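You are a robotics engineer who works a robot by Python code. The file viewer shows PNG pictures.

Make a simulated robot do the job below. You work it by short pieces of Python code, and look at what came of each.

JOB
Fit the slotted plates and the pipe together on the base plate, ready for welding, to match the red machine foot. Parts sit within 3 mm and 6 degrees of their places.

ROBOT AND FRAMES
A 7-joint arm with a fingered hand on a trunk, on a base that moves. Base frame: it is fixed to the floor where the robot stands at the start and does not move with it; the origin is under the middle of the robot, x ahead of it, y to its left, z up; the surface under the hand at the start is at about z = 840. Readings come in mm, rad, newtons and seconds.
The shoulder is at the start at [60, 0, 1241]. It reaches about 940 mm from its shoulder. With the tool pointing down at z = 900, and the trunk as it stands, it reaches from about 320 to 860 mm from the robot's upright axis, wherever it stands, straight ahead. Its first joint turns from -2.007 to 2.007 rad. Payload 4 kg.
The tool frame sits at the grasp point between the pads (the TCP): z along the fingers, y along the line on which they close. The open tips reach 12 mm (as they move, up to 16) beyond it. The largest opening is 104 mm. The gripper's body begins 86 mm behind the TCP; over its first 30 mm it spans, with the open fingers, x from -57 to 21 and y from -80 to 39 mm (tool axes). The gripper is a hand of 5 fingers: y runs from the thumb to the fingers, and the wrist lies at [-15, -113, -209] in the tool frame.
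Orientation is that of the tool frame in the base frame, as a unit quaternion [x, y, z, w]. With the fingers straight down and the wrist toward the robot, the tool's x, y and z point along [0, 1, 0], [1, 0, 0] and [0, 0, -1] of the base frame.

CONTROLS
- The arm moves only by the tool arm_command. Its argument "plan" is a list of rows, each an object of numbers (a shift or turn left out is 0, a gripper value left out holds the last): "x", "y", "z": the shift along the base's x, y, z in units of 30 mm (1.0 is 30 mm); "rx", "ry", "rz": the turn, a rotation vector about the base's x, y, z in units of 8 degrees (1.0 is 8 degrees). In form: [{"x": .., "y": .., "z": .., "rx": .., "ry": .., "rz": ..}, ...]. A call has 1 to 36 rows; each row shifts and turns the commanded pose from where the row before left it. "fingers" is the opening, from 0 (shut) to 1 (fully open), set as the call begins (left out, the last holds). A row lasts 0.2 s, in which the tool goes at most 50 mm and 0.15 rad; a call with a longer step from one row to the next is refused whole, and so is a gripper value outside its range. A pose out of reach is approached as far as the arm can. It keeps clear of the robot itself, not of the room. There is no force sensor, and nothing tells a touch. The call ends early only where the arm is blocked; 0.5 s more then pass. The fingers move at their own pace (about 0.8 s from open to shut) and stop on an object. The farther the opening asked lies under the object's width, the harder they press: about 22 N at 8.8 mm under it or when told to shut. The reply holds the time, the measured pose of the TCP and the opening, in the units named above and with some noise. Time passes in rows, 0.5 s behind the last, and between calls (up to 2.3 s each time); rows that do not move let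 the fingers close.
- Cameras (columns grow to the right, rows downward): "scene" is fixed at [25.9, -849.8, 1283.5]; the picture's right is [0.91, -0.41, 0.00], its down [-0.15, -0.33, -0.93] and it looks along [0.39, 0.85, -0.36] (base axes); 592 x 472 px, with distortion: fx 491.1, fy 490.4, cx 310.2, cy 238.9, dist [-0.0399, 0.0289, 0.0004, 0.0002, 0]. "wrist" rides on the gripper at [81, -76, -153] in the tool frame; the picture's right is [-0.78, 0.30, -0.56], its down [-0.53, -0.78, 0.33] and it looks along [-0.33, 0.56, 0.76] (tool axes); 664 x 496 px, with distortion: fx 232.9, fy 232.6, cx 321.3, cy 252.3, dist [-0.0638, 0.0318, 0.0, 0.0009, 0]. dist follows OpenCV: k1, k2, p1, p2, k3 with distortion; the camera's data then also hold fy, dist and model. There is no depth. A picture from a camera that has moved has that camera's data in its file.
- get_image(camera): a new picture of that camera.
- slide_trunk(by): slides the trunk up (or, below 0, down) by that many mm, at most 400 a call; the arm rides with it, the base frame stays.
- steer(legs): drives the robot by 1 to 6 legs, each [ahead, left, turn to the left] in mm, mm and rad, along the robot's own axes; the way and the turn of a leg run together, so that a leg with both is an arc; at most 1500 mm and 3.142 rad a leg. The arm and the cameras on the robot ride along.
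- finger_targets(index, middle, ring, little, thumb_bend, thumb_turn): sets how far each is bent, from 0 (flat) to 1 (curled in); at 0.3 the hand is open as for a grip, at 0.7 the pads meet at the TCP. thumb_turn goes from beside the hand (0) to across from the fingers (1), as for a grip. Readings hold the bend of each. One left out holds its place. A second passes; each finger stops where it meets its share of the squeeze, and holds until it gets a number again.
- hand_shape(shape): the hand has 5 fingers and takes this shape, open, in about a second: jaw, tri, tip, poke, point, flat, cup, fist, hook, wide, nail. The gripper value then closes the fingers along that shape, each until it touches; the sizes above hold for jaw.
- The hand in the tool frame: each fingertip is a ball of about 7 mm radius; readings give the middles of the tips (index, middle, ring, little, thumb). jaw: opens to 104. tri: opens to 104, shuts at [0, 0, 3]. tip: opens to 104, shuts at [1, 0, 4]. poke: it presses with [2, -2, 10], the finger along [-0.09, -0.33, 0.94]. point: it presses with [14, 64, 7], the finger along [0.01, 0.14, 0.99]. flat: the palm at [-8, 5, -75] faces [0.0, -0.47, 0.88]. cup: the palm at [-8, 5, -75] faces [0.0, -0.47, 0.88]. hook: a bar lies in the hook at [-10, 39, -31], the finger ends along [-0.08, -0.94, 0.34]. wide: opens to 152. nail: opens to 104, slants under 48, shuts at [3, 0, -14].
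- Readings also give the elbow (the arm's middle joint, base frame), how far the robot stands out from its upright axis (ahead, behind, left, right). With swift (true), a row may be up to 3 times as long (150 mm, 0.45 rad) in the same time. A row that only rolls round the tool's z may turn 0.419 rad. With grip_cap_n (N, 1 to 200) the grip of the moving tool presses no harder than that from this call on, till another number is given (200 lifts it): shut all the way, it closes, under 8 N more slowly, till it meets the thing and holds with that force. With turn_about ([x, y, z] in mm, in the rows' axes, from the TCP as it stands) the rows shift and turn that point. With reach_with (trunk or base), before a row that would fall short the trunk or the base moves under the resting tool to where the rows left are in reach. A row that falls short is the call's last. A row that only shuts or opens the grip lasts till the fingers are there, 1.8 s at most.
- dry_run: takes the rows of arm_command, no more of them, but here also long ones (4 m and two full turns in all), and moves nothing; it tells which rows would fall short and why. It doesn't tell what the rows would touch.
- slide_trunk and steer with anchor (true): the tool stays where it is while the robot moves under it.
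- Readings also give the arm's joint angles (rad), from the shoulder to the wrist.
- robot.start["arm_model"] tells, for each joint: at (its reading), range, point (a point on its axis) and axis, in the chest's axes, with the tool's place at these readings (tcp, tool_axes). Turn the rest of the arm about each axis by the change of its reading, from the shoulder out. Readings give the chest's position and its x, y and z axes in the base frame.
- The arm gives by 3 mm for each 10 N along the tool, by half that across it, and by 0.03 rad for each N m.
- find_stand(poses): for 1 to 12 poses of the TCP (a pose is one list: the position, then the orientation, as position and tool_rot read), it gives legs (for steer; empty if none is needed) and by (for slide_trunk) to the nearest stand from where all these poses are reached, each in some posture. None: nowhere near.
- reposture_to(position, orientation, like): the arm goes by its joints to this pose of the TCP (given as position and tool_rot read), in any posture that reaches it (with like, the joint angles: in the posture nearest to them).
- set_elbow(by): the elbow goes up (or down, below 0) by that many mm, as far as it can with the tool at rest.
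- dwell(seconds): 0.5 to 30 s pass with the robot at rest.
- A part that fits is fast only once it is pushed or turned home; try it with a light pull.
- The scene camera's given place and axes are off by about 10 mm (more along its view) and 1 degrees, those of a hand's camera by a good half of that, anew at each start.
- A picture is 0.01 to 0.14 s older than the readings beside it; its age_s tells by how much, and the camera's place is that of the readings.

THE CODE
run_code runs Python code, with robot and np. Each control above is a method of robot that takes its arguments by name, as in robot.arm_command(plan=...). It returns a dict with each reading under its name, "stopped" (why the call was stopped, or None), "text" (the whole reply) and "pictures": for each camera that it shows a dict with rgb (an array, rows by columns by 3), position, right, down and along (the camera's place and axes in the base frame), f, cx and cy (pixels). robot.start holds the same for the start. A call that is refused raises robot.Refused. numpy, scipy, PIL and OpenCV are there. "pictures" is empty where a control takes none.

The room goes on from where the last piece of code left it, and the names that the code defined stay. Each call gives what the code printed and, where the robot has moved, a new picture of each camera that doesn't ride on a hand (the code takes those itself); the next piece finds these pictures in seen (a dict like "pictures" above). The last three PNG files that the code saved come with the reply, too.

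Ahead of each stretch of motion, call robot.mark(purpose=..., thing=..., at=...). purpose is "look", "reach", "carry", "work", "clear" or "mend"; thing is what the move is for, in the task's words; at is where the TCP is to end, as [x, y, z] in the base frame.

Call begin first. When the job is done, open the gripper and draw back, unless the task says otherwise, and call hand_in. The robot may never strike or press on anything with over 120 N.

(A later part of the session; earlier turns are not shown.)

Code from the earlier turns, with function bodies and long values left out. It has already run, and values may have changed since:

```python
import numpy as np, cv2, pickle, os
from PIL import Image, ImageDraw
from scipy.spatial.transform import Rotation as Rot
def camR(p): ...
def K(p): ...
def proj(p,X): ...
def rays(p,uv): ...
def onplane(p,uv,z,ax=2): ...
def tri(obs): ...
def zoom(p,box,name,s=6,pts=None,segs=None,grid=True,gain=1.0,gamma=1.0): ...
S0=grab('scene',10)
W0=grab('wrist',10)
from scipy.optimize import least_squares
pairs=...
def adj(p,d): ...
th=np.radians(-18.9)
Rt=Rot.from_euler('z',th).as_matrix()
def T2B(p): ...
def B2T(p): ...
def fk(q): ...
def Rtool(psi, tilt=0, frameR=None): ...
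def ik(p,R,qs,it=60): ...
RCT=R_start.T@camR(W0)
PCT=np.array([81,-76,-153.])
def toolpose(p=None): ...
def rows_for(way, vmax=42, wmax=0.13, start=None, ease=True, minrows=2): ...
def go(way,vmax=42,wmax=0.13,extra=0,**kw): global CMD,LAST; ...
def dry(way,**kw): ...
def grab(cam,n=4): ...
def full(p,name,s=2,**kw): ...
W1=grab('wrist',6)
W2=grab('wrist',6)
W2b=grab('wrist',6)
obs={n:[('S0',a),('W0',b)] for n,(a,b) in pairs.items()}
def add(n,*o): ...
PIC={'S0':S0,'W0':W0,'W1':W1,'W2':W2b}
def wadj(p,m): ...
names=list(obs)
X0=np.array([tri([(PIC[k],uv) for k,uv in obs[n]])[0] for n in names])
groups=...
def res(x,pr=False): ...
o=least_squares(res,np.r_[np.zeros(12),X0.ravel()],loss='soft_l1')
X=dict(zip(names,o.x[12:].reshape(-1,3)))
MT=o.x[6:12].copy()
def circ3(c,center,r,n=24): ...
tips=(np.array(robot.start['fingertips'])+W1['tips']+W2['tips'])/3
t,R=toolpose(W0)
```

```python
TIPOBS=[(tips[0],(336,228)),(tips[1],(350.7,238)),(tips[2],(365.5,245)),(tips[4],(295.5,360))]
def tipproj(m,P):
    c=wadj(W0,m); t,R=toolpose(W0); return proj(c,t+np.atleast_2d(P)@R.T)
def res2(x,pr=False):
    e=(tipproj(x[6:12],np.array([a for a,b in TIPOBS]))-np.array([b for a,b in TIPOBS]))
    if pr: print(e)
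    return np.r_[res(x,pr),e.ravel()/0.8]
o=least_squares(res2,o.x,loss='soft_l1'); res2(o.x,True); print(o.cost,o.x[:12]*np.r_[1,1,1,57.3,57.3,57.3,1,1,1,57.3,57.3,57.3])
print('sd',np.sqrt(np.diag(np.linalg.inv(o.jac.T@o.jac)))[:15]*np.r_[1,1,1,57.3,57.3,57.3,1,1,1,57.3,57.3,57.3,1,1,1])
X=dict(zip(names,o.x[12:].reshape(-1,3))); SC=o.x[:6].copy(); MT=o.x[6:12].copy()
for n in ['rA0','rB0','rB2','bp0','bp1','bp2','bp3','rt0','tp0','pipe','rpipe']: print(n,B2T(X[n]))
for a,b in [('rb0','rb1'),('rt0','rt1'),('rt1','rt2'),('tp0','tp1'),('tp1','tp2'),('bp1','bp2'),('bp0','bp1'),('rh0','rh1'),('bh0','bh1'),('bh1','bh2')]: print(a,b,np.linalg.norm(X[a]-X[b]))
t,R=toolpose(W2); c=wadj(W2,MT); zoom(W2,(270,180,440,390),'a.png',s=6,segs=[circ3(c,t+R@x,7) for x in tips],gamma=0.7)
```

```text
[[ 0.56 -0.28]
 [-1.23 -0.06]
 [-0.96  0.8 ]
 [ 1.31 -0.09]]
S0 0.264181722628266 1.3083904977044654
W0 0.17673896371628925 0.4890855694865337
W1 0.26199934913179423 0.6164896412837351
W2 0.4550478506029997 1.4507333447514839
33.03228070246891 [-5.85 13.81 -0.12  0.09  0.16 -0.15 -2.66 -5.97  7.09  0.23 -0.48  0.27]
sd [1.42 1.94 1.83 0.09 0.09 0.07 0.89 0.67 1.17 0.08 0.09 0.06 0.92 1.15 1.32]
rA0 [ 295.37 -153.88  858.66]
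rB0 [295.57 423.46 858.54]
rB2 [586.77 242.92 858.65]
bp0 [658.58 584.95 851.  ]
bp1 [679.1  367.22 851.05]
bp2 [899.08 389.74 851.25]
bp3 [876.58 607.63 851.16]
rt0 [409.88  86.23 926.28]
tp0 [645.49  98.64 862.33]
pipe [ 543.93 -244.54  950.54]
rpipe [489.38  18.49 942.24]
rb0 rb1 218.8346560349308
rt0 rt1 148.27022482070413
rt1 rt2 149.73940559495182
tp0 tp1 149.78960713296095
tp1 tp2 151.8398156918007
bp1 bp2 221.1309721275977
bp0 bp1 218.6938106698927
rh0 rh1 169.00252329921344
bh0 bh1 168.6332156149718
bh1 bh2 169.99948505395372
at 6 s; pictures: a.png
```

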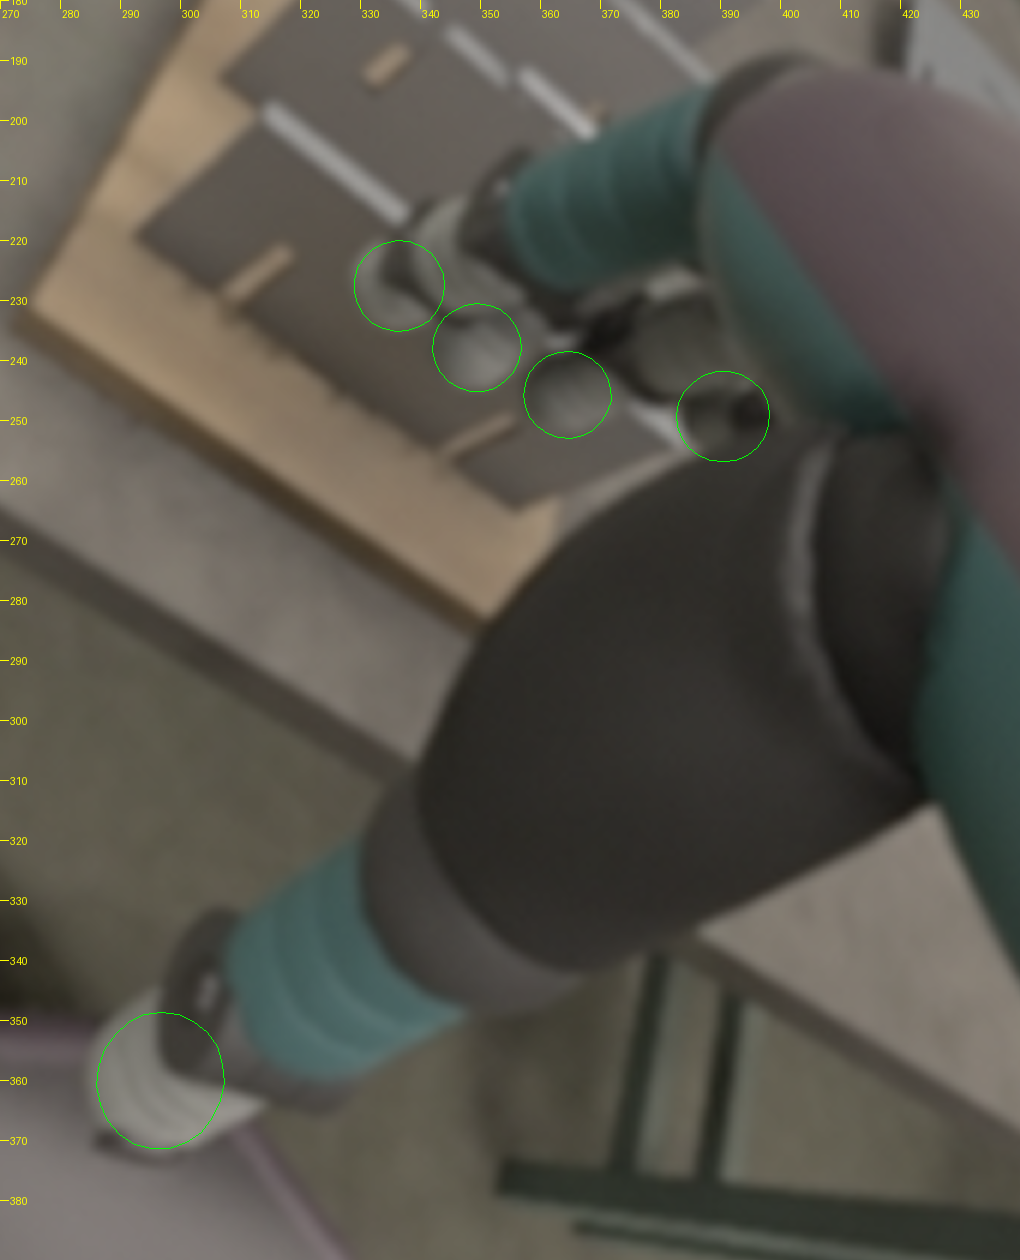

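```python
def rect(c,O,ex,ey,xr,yr,s=5,gamma=0.8,step=10,segs=None,gain=1.0):
    xs=np.arange(xr[0],xr[1],1/s); ys=np.arange(yr[1],yr[0],-1/s); gx,gy=np.meshgrid(xs,ys)
    P=np.array(O)+gx.reshape(-1,1)*np.array(ex)+gy.reshape(-1,1)*np.array(ey)
    uv=proj(c,P).astype(np.float32).reshape(*gx.shape,2)
    img=cv2.remap(c['rgb'],uv[...,0],uv[...,1],cv2.INTER_CUBIC)
    im=Image.fromarray(np.clip(255*(np.clip(img*gain,0,255)/255)**gamma,0,255).astype(np.uint8)); d=ImageDraw.Draw(im)
    for x in range(int(np.ceil(xr[0]/step))*step,int(xr[1]),step):
        d.text(((x-xr[0])*s-6,0),str(x),fill=(255,255,0))
        for y in range(int(np.ceil(yr[0]/step))*step,int(yr[1]),step):
            a,b=(x-xr[0])*s,(yr[1]-y)*s; d.line([(a-1,b),(a+1,b)],fill=(0,255,255)); d.line([(a,b-1),(a,b+1)],fill=(0,255,255))
    for y in range(int(np.ceil(yr[0]/step))*step,int(yr[1]),step): d.text((0,(yr[1]-y)*s-5),str(y),fill=(255,255,0))
    if segs is not None:
        for sg in segs: d.line([((x-xr[0])*s,(yr[1]-y)*s) for x,y in sg],fill=(0,255,0))
    return im
def stack(ims,name,hor=False):
    W=sum(i.width for i in ims) if hor else max(i.width for i in ims); H=max(i.height for i in ims) if hor else sum(i.height for i in ims)
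    o=Image.new('RGB',(W,H)); k=0
    for i in ims: o.paste(i,(k,0) if hor else (0,k)); k+=i.width if hor else i.height
    o.save(name)
EU,EV,EZ=Rt.T
c0,c1,c2=wadj(W0,MT),wadj(W1,MT),wadj(W2b,MT)
Cb=np.mean([X['bh%d'%i] for i in range(4)],0); d=X['bh2']-X['bh1']+X['bh3']-X['bh0']; yb=np.arctan2(d[1],d[0]); print(B2T(Cb),np.degrees(yb-th))
A1=np.array([np.cos(yb),np.sin(yb),0]); A2=np.cross(EZ,A1)
rect(c1,Cb,A1,A2,(-120,120),(-120,120),s=4).save('a.png')
zr=858.6
print(B2T(onplane(c1,[(156,148),(221,214.5),(111.5,165),(188,238.7),(52,186),(146,268),(92,307)],zr)))
print(B2T(onplane(c2,[(292,219),(356,265),(306.3,192.5),(318.5,171),(328.3,153)],zr)))
stack([rect(c1,T2B([u,333,zr]),-EV,EZ,(-95,95),(-10,80),s=5) for u in (541.5,470.5)]+[rect(c2,T2B([u,333,zr]),-EV,EZ,(-95,95),(-10,80),s=5) for u in (330,)],'b.png')
Cr=np.mean([X['rt%d'%i] for i in range(4)],0); d=X['rt2']-X['rt1']+X['rt3']-X['rt0']; yr_=np.arctan2(d[1],d[0]); B1=np.array([np.cos(yr_),np.sin(yr_),0]); B2=np.cross(EZ,B1)
Ct=np.mean([X['tp%d'%i] for i in range(4)],0)
stack([rect(c0,Cr,B1,B2,(-85,85),(-85,85),s=5),rect(c0,Ct,EU,EV,(-85,85),(-85,85),s=5)],'c.png',True)
```

```text
[777.71 487.58 851.15] 5.935103414967607
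[[546.33 407.85 858.6 ]
 [544.73 260.63 858.6 ]
 [475.57 406.74 858.6 ]
 [474.28 259.52 858.6 ]
 [406.05 405.57 858.6 ]
 [404.44 260.2  858.6 ]
 [335.25 258.98 858.6 ]]
[[333.66 408.08 858.6 ]
 [333.57 257.92 858.6 ]
 [404.73 407.55 858.6 ]
 [475.5  406.07 858.6 ]
 [545.14 405.51 858.6 ]]
at 6 s; pictures: a.png, b.png, c.png
```

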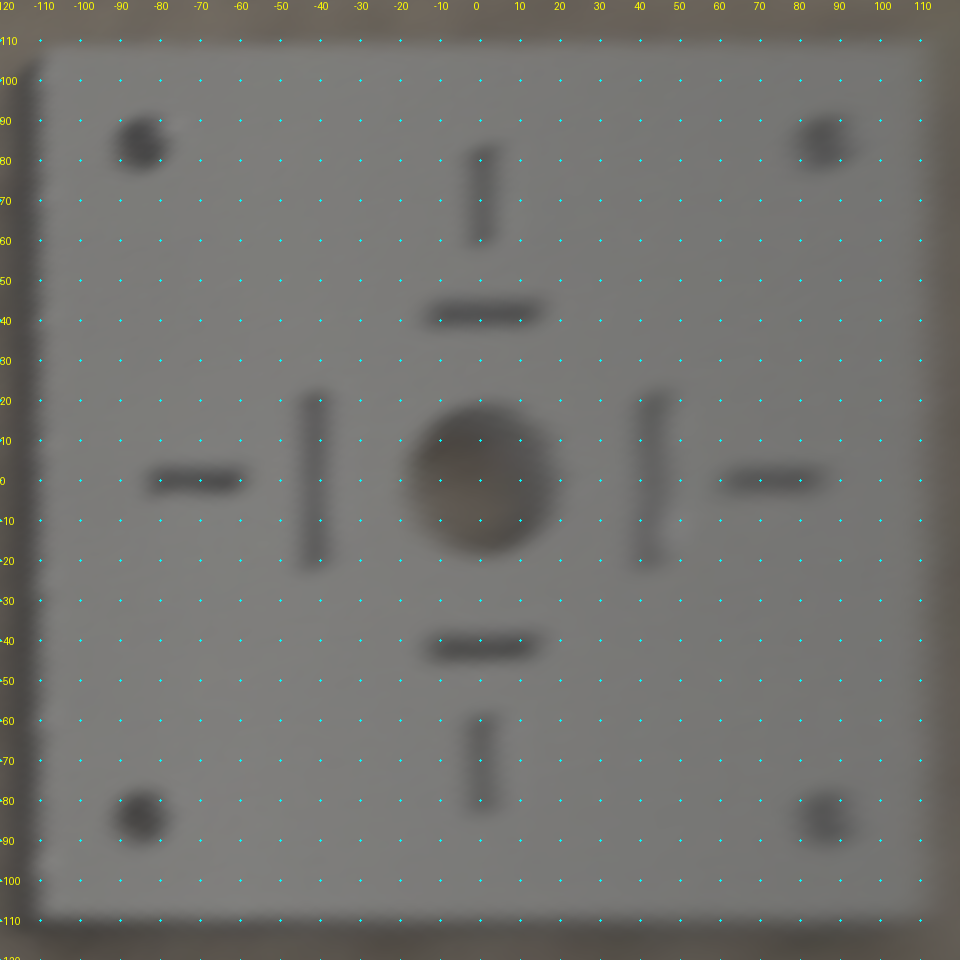

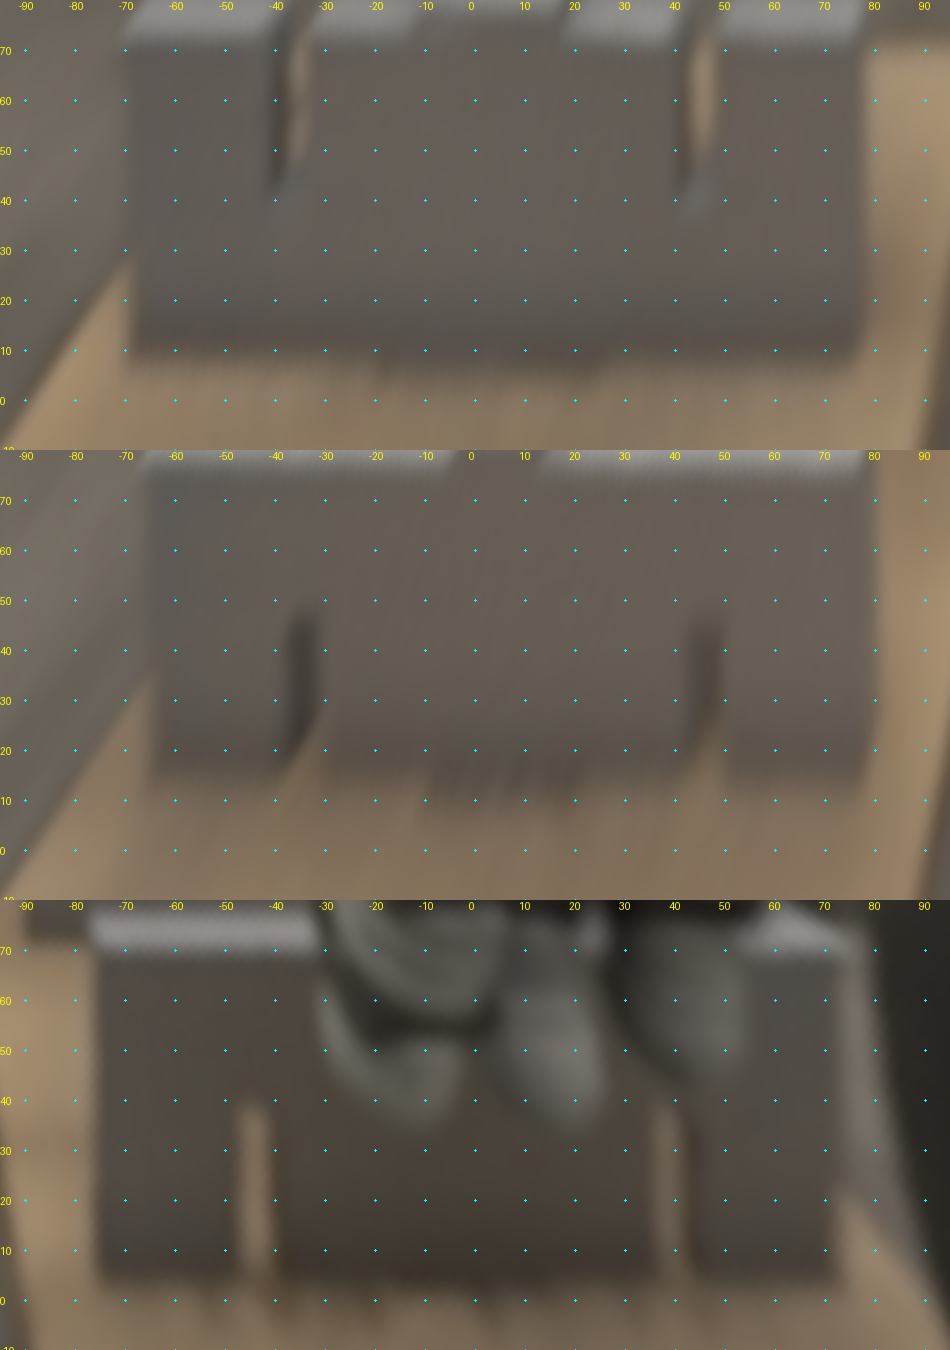

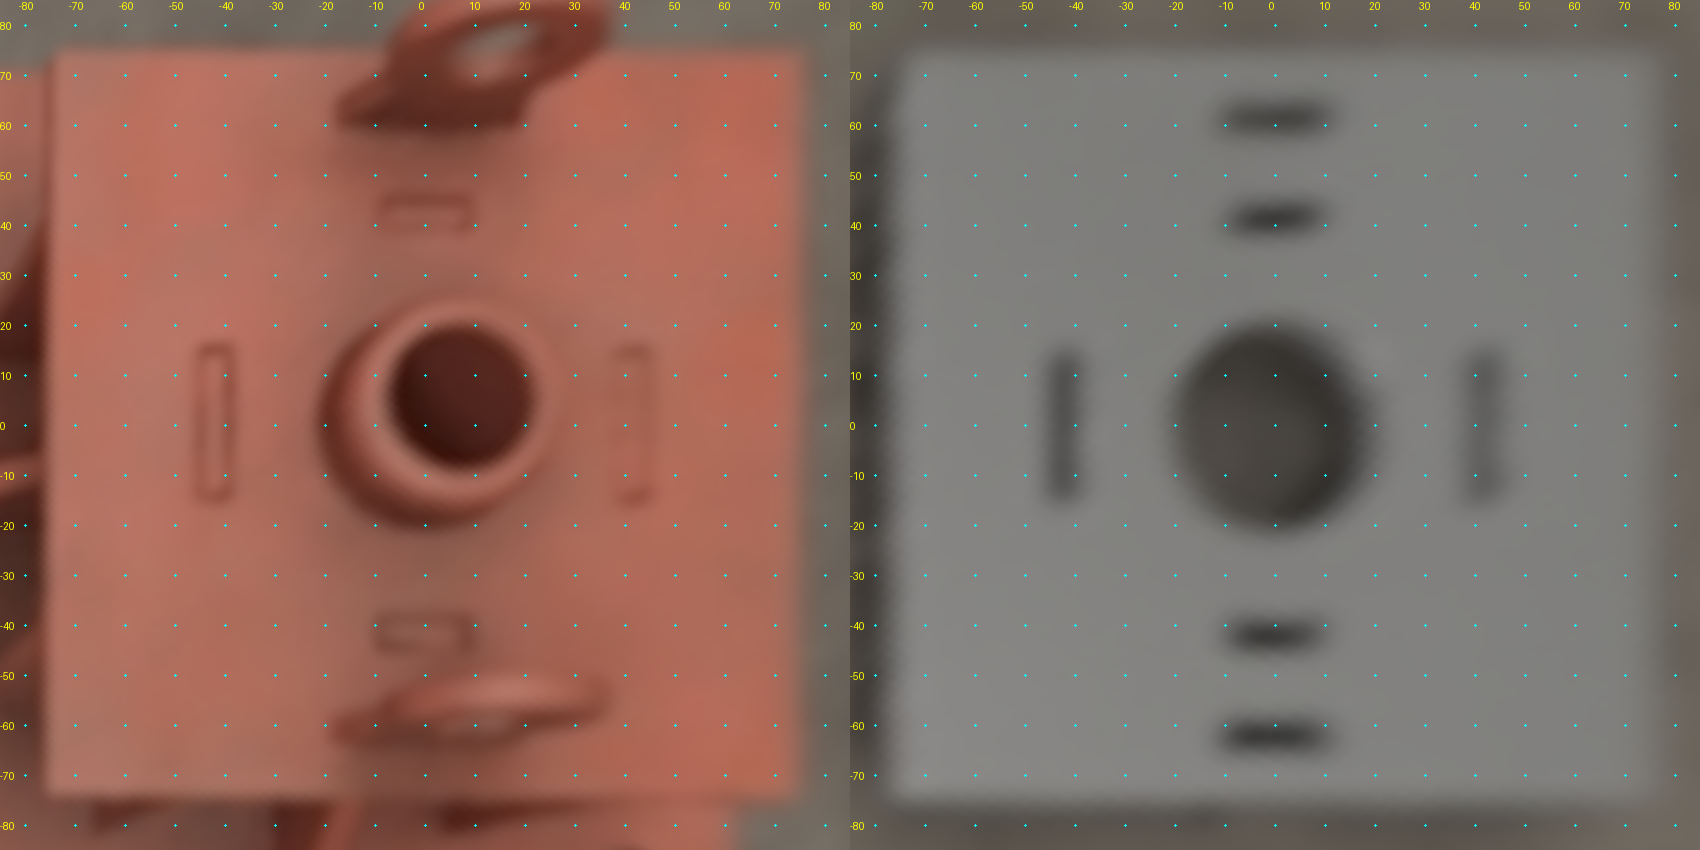

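```python
robot.mark(purpose='reach',thing='slotted plate (first lower web)',at=T2B([548,333,960]).round().tolist())
r=robot.steer(legs=[[191,19,0]]); print(r['text'])
r=robot.hand_shape(shape='tri'); LAST=r; print(r['text'])
CMD=list(toolpose()); print(B2T(CMD[0]))
W3=grab('wrist',6); full(W3,'a.png',gamma=0.8)
```

```text
t: 8.0
position: [483.0, 338.7, 1019.8]
tool_rot: [0.813, 0.582, -0.002, -0.001]
grip_width: 103.8
shape: jaw
bend: [0.3, 0.3, 0.3, 0.3, 0.3, 0.97]
fingertips: [[6.1, 58.3, 2.7], [-11.0, 58.9, 3.8], [-27.5, 59.1, 0.0], [-43.3, 57.4, -18.9], [0.9, -58.8, 2.1]]
joint angles: [-0.803, 0.635, 0.51, 2.059, 1.906, -1.021, -0.618]
elbow: [392.8, 165.5, 1521.6]
trunk travel left (down, up): [-821.0, 169.0]
robot x, y, heading: [191.7, 20.0, 0.002]
stands out: [363.0, 276.0, 403.0, 276.0]
chest position: [191.3, 22.4, 1240.3]
chest axes: [[1.0, -0.0012, -0.001], [0.0012, 1.0, -0.0018], [0.001, 0.0018, 1.0]]
t: 8.9
position: [482.7, 338.7, 1020.0]
tool_rot: [0.813, 0.582, -0.002, -0.001]
grip_width: 101.9
shape: tri
bend: [0.31, 0.3, 0.92, 0.93, 0.3, 0.97]
fingertips: [[8.9, 57.6, 3.6], [-8.6, 59.5, 4.0], [-25.5, -7.3, -49.8], [-36.6, -10.6, -55.8], [0.9, -58.8, 2.1]]
joint angles: [-0.803, 0.635, 0.51, 2.059, 1.906, -1.021, -0.618]
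elbow: [393.8, 168.4, 1525.2]
trunk travel left (down, up): [-821.0, 169.0]
robot x, y, heading: [191.9, 20.0, 0.002]
stands out: [363.0, 276.0, 403.0, 276.0]
chest position: [191.1, 22.4, 1240.3]
chest axes: [[1.0, -0.0011, -0.0007], [0.0011, 1.0, -0.0018], [0.0007, 0.0018, 1.0]]
[ 345.47  476.65 1019.97]
at 9 s; pictures: scene, a.png
```

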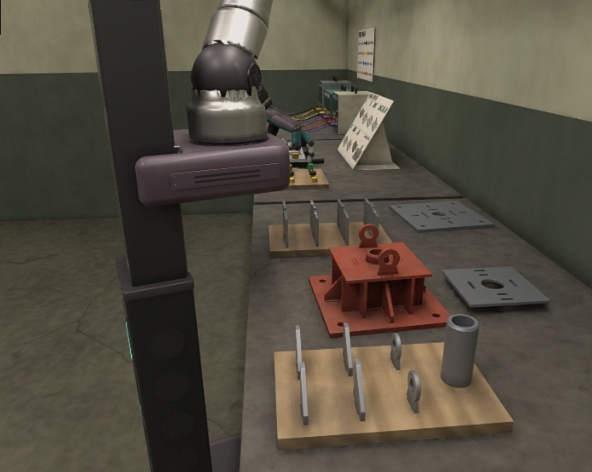

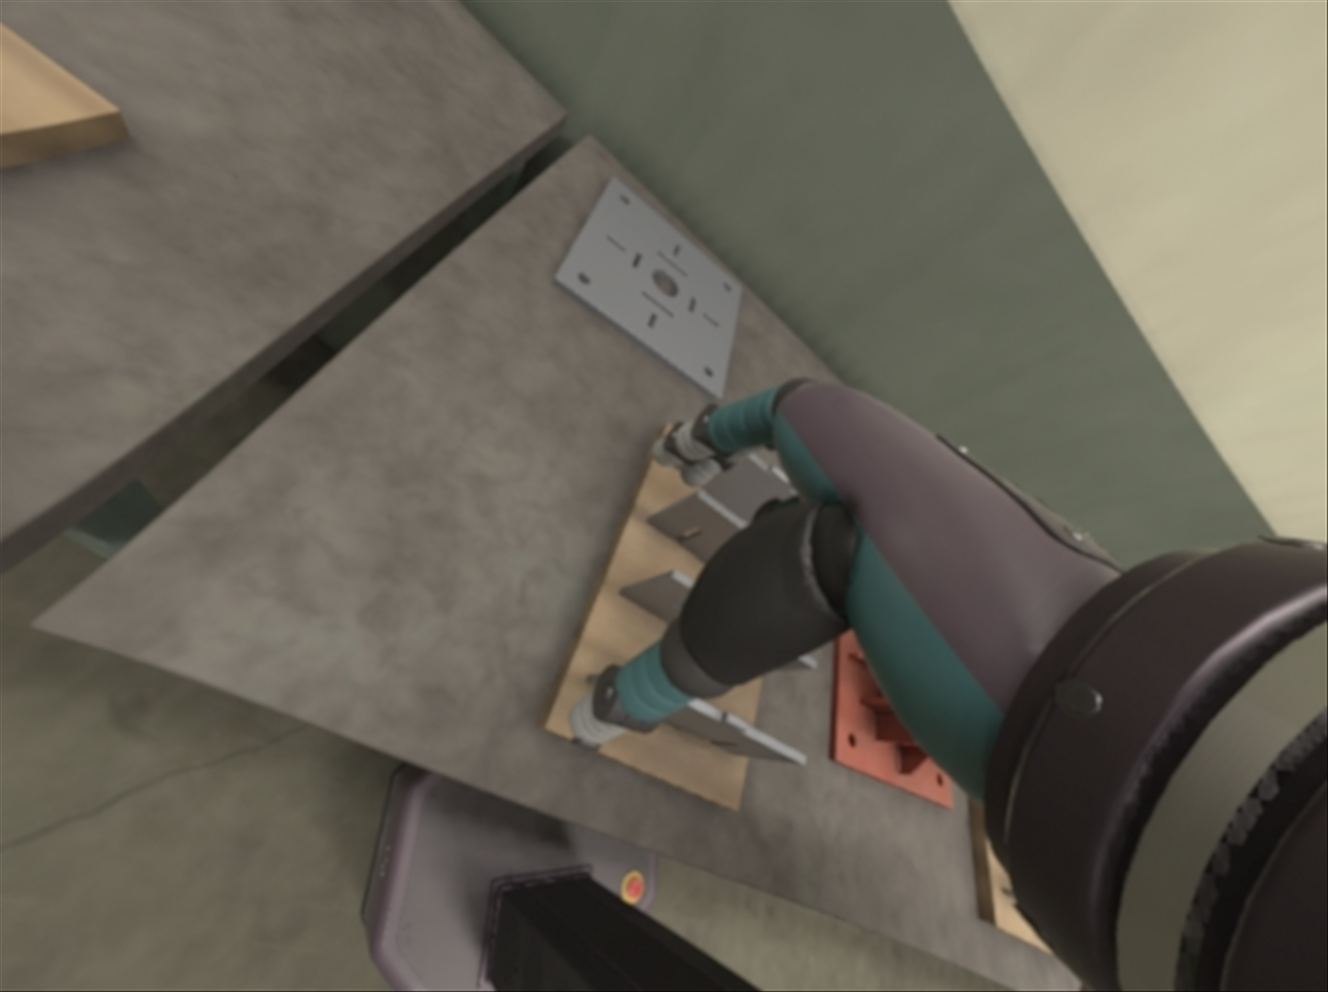

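```python
r=go([(T2B([500,365,995]),Rtool(0)),(T2B([548,333,962]),Rtool(0))],fingers=0.32)
print(r['text'])
W4=grab('wrist',6); full(W4,'a.png',gamma=0.8)
```

```text
rows 8 stopped None | err [ 0.57 -0.88 -0.2 ] [-0.2   0.14  0.07] | at [548.57 332.12 961.8 ] grip 33.4 q [-0.311, 0.691, 0.183, 2.238, 1.115, -0.606, -0.428]
t: 11.1
position: [627.2, 135.6, 961.8]
tool_rot: [0.813, 0.583, -0.002, -0.002]
grip_width: 33.4
shape: tri
bend: [0.57, 0.57, 0.95, 0.96, 0.57, 1.0]
fingertips: [[9.1, 24.3, 3.9], [-8.0, 24.1, 4.0], [-25.2, -6.9, -55.1], [-35.9, -7.5, -62.3], [-0.2, -24.5, 2.9]]
joint angles: [-0.311, 0.691, 0.183, 2.238, 1.115, -0.606, -0.428]
elbow: [464.2, 85.7, 1511.5]
joints allow a turn about the tool's z of: [5.411, -4.712]
trunk travel left (down, up): [-821.0, 169.0]
robot x, y, heading: [191.9, 20.0, 0.002]
stands out: [494.0, 276.0, 276.0, 276.0]
chest position: [192.8, 20.4, 1240.6]
chest axes: [[1.0, -0.0011, -0.0012], [0.0011, 1.0, -0.0011], [0.0012, 0.0011, 1.0]]
at 11 s; pictures: scene, a.png
```

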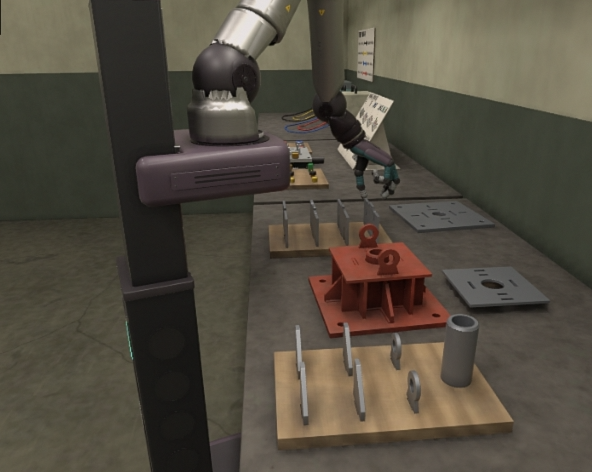

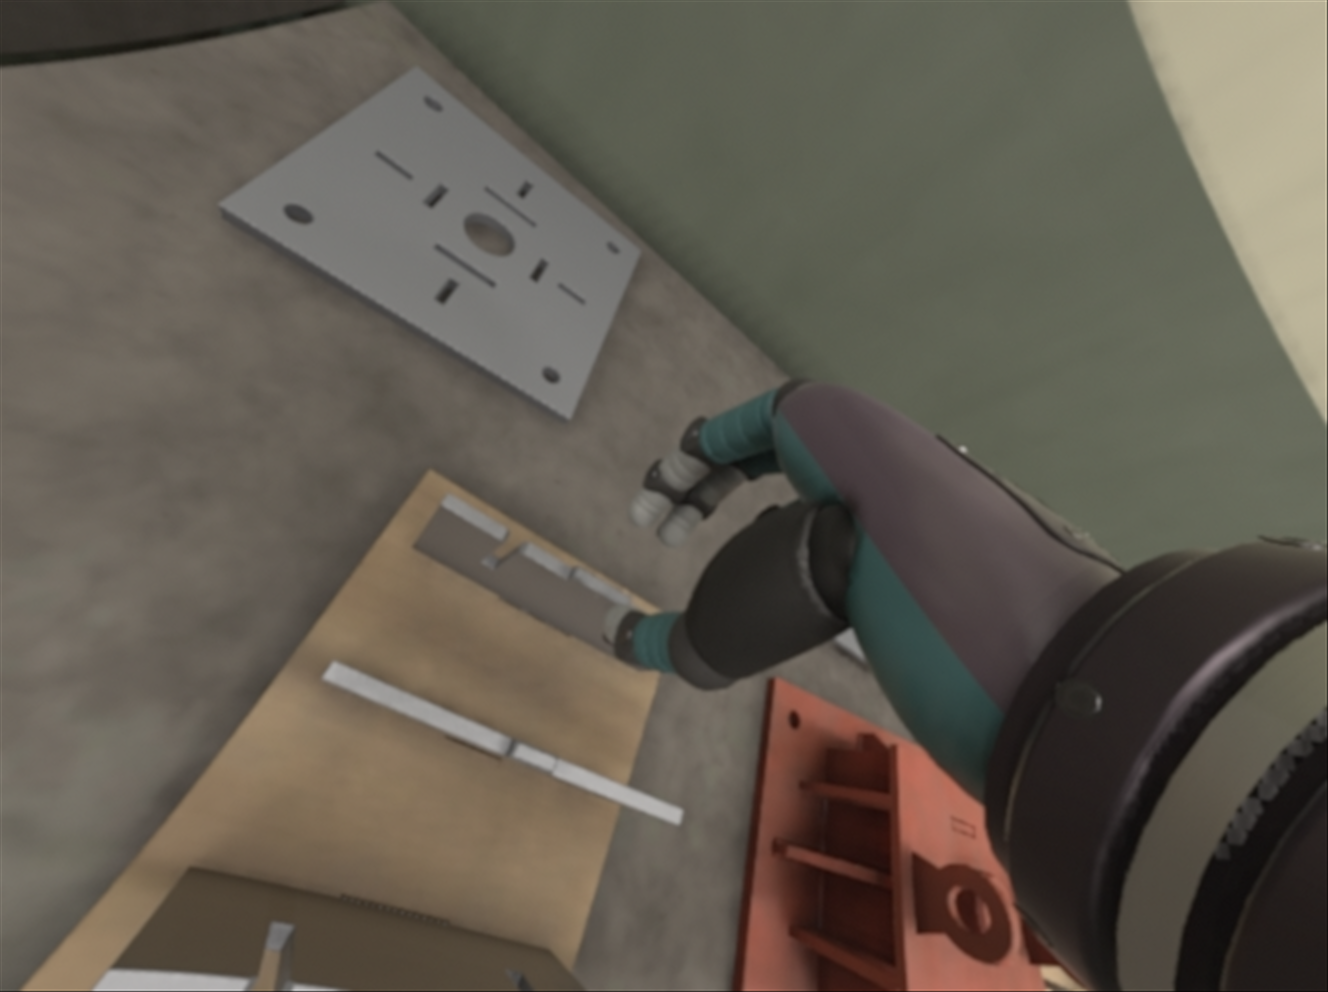

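```python
src=r'''
from scipy.ndimage import map_coordinates, gaussian_filter
from scipy.spatial import cKDTree
def rectl(cx,cy,w,h): return np.array([[cx-w/2,cy-h/2],[cx+w/2,cy-h/2],[cx+w/2,cy+h/2],[cx-w/2,cy+h/2]])
def circl(cx,cy,d,n=24):
    t=np.arange(n)*2*np.pi/n; return np.c_[cx+d/2*np.cos(t),cy+d/2*np.sin(t)]
class Prism:
    # loops in local xy, extruded z0..z1; M maps prism axes to the part's axes
    def __init__(s,loops,z0,z1,M=None):
        s.loops=[np.array(l,float) for l in loops]; s.z0=z0; s.z1=z1; s.M=np.eye(3) if M is None else M; s._m=None
        sg=[];lab=[]
        for li,l in enumerate(s.loops):
            n=len(l); a=l; b=np.roll(l,-1,0)
            for lev,z in enumerate((z0,z1)):
                sg.append(np.stack([np.c_[a,np.full(n,z)],np.c_[b,np.full(n,z)]],1)); lab+=[(li,lev,i) for i in range(n)]
            sg.append(np.stack([np.c_[a,np.full(n,z0)],np.c_[a,np.full(n,z1)]],1)); lab+=[(li,2,i) for i in range(n)]
        s.segs=np.concatenate(sg)@s.M.T; s.lab=np.array(lab)
    def use(s):
        u=np.ones(len(s.lab),bool)
        for k,(li,lev,i) in enumerate(s.lab):
            if lev==2:
                l=s.loops[li]; a=l[i]-l[i-1]; b=l[(i+1)%len(l)]-l[i]
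                u[k]=a@b/np.linalg.norm(a)/np.linalg.norm(b)<0.85
        return u
    def mask(s):
        if s._m is None:
            lo=s.loops[0].min(0)-1; hi=s.loops[0].max(0)+1; m=np.zeros((np.ceil((hi-lo)*5).astype(int)+1)[::-1],np.uint8)
            for i,l in enumerate(s.loops): cv2.fillPoly(m,[np.round((l-lo)*5*16).astype(np.int32)],1 if i==0 else 0,shift=4)
            s._m=(cv2.erode(m,np.ones((5,5),np.uint8)),lo,hi)
        return s._m
    def blocks(s,o,P):
        o=o@s.M; P=P@s.M; m,lo,hi=s.mask(); d=P-o; d[np.abs(d)<1e-9]=1e-9
        a=(np.r_[lo,s.z0+0.2]-o)/d; b=(np.r_[hi,s.z1-0.2]-o)/d
        t0=np.maximum(np.minimum(a,b).max(1),0); t1=np.minimum(np.maximum(a,b).min(1),1); ok=t1>t0; out=np.zeros(len(P),bool)
        if ok.any():
            t=t0[ok,None]+(t1-t0)[ok,None]*np.linspace(0,1,40); Q=o[:2]+t[...,None]*d[ok,None,:2]; I=np.clip(np.round((Q-lo)*5).astype(int),0,np.array(m.shape[::-1])-1)
            out[ok]=m[I[...,1],I[...,0]].any(1)
        return out
MV=np.array([[1,0,0],[0,0,-1],[0,1,0.]])   # upright plate: x along, z up, y normal
def g_base(D):
    w=D['sw']; s=D['s']; L=[rectl(0,0,D['B'],D['B']),circl(0,0,D['Bh'],32)]
    L+=[circl(a*D['hp'],b*D['hp'],D['hd'],16) for a in(-1,1) for b in(-1,1)]
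    for a in(-1,1): L+=[rectl(a*s,0,w,D['sl']),rectl(0,a*s,D['ss'],w),rectl(a*D['gs'],0,D['gl'],w),rectl(0,a*D['gs'],w,D['gl'])]
    return Prism(L,-D['Bt'],0)
def g_top(D):
    w=D['tw']; s=D['s']; L=[rectl(0,0,D['T'],D['T']),circl(0,0,D['Th'],32)]
    for a in(-1,1): L+=[rectl(a*s,0,w,D['tl']),rectl(0,a*s,D['ts'],w),rectl(0,a*D['ls'],D['ll'],w)]
    return Prism(L,-D['Tt'],0)
def g_web(D,low):
    l=D['L']/2;H=D['H'];s=D['s'];w=D['ww']/2; bt=(D['btl'] if low else D['bts'])/2; tt=(D['ttl'] if low else D['tts'])/2; b=-D['bd']; T=H+D['td']
    bot=[(-l,0)]+([] if low else [(-s-w,0),(-s-w,D['hu']),(-s+w,D['hu']),(-s+w,0)])+[(-bt,0),(-bt,b)]
    top=[(l,H)]+([(s+w,H),(s+w,D['hl']),(s-w,D['hl']),(s-w,H)] if low else [])+[(tt,H),(tt,T)]
    P=bot+[(-x,y) for x,y in bot[::-1]]+top+[(-x,y) for x,y in top[::-1]]
    return Prism([P],-D['t']/2,D['t']/2,MV)
GEO={'base':g_base,'top':g_top,'low':lambda D:g_web(D,True),'up':lambda D:g_web(D,False),
     'rackB':lambda D:Prism([rectl(0,0,D['rBu'],D['rBv'])],-D['rt'],0),'rackA':lambda D:Prism([rectl(0,0,D['rAu'],D['rAv'])],-D['rt'],0),
     'table':lambda D:Prism([rectl(0,0,700,1300)],-30,0)}
_gc={}
def geo(kind,D):
    k=(kind,tuple(D.values()))
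    if k not in _gc:
        if len(_gc)>300: _gc.clear()
        _gc[k]=GEO[kind](D)
    return _gc[k]
def visible(cam,P,objs,D):
    v=np.ones(len(P),bool)
    for kind,p,R in objs.values(): v&=~geo(kind,D).blocks((cam['position']-p)@R,(P-p)@R)
    return v
def samples(cam,name,objs,D,step=2.0,mask=None):
    kind,p,R=objs[name]; g=geo(kind,D); S=g.segs@R.T+p; u=g.use()
    Rc=camR(cam); c=(S-cam['position'])@Rc; ok=(c[...,2].min(1)>20)&(np.hypot(c[...,0],c[...,1])/np.maximum(c[...,2],1)).min(1).__lt__(2.0)
    ln=np.linalg.norm(proj(cam,S[:,0])-proj(cam,S[:,1]),axis=1); I=[];F=[]
    for i in np.where(u&ok)[0]:
        n=int(min(400,max(1,round(ln[i]/step)))); I+=[i]*n; F+=list((np.arange(n)+.5)/n)
    if not I: return None
    I=np.array(I);F=np.array(F); P=S[I,0]+F[:,None]*(S[I,1]-S[I,0]); uv=proj(cam,P); dd=S[I,1]-S[I,0]; dd/=np.linalg.norm(dd,axis=1)[:,None]
    t=proj(cam,P+0.1*dd)-uv; t/=np.linalg.norm(t,axis=1)[:,None]+1e-12; h,w=cam['rgb'].shape[:2]; c=(P-cam['position'])@Rc
    k=visible(cam,P,objs,D)&(uv[:,0]>4)&(uv[:,1]>4)&(uv[:,0]<w-5)&(uv[:,1]<h-5)&(np.hypot(c[:,0],c[:,1])/c[:,2]<1.7)
    if mask is not None: k[k]=mask[np.round(uv[k,1]).astype(int),np.round(uv[k,0]).astype(int)]==0
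    return dict(I=I[k],F=F[k],uv=uv[k],t=t[k],P=P[k])
def match(cam,names,objs,D,rng=2.5,mask=None,thr=1.6,crowd=2.6,sel=None):
    allp=[samples(cam,n,objs,D,0.7) for n in objs if objs[n][0]!='table']; allp=[a for a in allp if a is not None]
    AU=np.concatenate([a['uv'] for a in allp]); tree=cKDTree(AU); out={}
    if 'lin' not in cam: cam['lin']=gaussian_filter(cam['rgb'],(0.5,0.5,0))
    for n in names:
        s=samples(cam,n,objs,D,2.0,mask)
        if s is None or len(s['I'])==0: continue
        nn=np.c_[-s['t'][:,1],s['t'][:,0]]; ds=np.arange(-rng-0.75,rng+0.76,0.25)
        G=s['uv'][:,None,None,:]+ds[None,:,None,None]*nn[:,None,None,:]+np.array([-.8,0,.8])[None,None,:,None]*s['t'][:,None,None,:]
        G=G.reshape(len(nn),-1,2).astype(np.float32); pr=cv2.remap(cam['lin'],G[...,0],G[...,1],cv2.INTER_CUBIC).reshape(len(nn),len(ds),3,3).mean(2)
        gr=np.linalg.norm(pr[:,4:]-pr[:,:-4],axis=2)/np.sqrt(3); dg=ds[2:-2]; keep=[];off=[];wt=[]
        nb=tree.query_ball_point(s['uv'],crowd)
        for i in range(len(nn)):
            q=AU[nb[i]]-s['uv'][i]
            if len(q) and (np.abs(q@nn[i])>0.9).any(): continue
            g=gr[i]; pk=np.where((g[1:-1]>=g[:-2])&(g[1:-1]>g[2:])&(g[1:-1]>thr))[0]+1
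            if len(pk)==0: continue
            j=pk[np.argmax(g[pk]*np.exp(-0.5*(dg[pk]/(rng*0.7))**2))]
            a,b=max(0,j-4),min(len(g),j+5); ww=np.clip(g[a:b]-0.7*g[j],0,None)
            keep.append(i); off.append((ww*dg[a:b]).sum()/ww.sum()); wt.append(min(1,g[j]/6))
        keep=np.array(keep,int)
        if len(keep)==0: continue
        m=dict(I=s['I'][keep],F=s['F'][keep],n=nn[keep],q=s['uv'][keep]+np.array(off)[:,None]*nn[keep],w=np.array(wt))
        if sel is not None:
            k=sel(n,geo(objs[n][0],D),m); m={a:b[k] for a,b in m.items()}
        if len(m['I']): out[n]=m
    return out
def eres(cam,M,objs,D):
    r=[np.zeros(0)]
    for n,m in M.items():
        kind,p,R=objs[n]; S=geo(kind,D).segs[m['I']]; P=(S[:,0]+m['F'][:,None]*(S[:,1]-S[:,0]))@R.T+p
        r.append(((proj(cam,P)-m['q'])*m['n']).sum(1)*m['w'])
    return np.concatenate(r)
def overlay(cam,objs,D,name,box=None,s=4,names=None,M=None,gamma=0.75,mask=None,ret=False):
    sm=[samples(cam,n,objs,D,1.5,mask) for n in (names or objs) if objs[n][0]!='table']; U=np.concatenate([a['uv'] for a in sm if a is not None])
    if box is None: box=(int(U[:,0].min())-8,int(U[:,1].min())-8,int(U[:,0].max())+8,int(U[:,1].max())+8)
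    zoom(cam,box,name,s=s,gamma=gamma); im=Image.open(name); d=ImageDraw.Draw(im)
    for u,v in U: a,b=(u-box[0])*s,(v-box[1])*s; d.rectangle([a-.5,b-.5,a+.5,b+.5],fill=(0,255,0))
    if M:
        for m in M.values():
            for u,v in m['q']: a,b=(u-box[0])*s,(v-box[1])*s; d.rectangle([a-.5,b-.5,a+.5,b+.5],fill=(255,0,0))
    im.save(name)
    if ret: return im
def Rz(deg): return Rt@Rot.from_euler('z',deg,degrees=True).as_matrix()
'''
open('fit.py','w').write(src); exec(src)
D=dict(B=220,Bt=8,Bh=39,hp=85,hd=13,s=42,sw=7.5,sl=46,ss=30,gs=71.5,gl=26,T=150,Tt=6,Th=42,tw=7.5,tl=32,ts=20,ls=62,ll=24,
       L=148,H=69,ww=7.5,btl=44,bts=28,ttl=30,tts=18,bd=7,td=6,hu=36,hl=34,t=6,rBu=291,rBv=180,rAu=291,rAv=180,rt=17)
OB={'base':('base',Cb.copy(),Rz(5.94)),'rackB':('rackB',T2B([441.2,333.2,858.6]),Rz(0)),'table':('table',T2B([600,45,841]),Rz(0))}
for i,(k,u) in enumerate((('up',336.5),('low',407.5),('up',478),('low',548.5))): OB['w%d'%(i+1)]=(k,T2B([u,333.2,858.6]),Rz(90))
overlay(wadj(W4,MT),OB,D,'a.png',box=(100,25,350,425),s=3)
overlay(wadj(W1,MT),OB,D,'b.png',box=(0,30,300,350),s=4)
overlay(wadj(W3,MT),OB,D,'c.png',box=(260,80,420,410),s=4)
```

```text
at 11 s; pictures: a.png, b.png, c.png
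```

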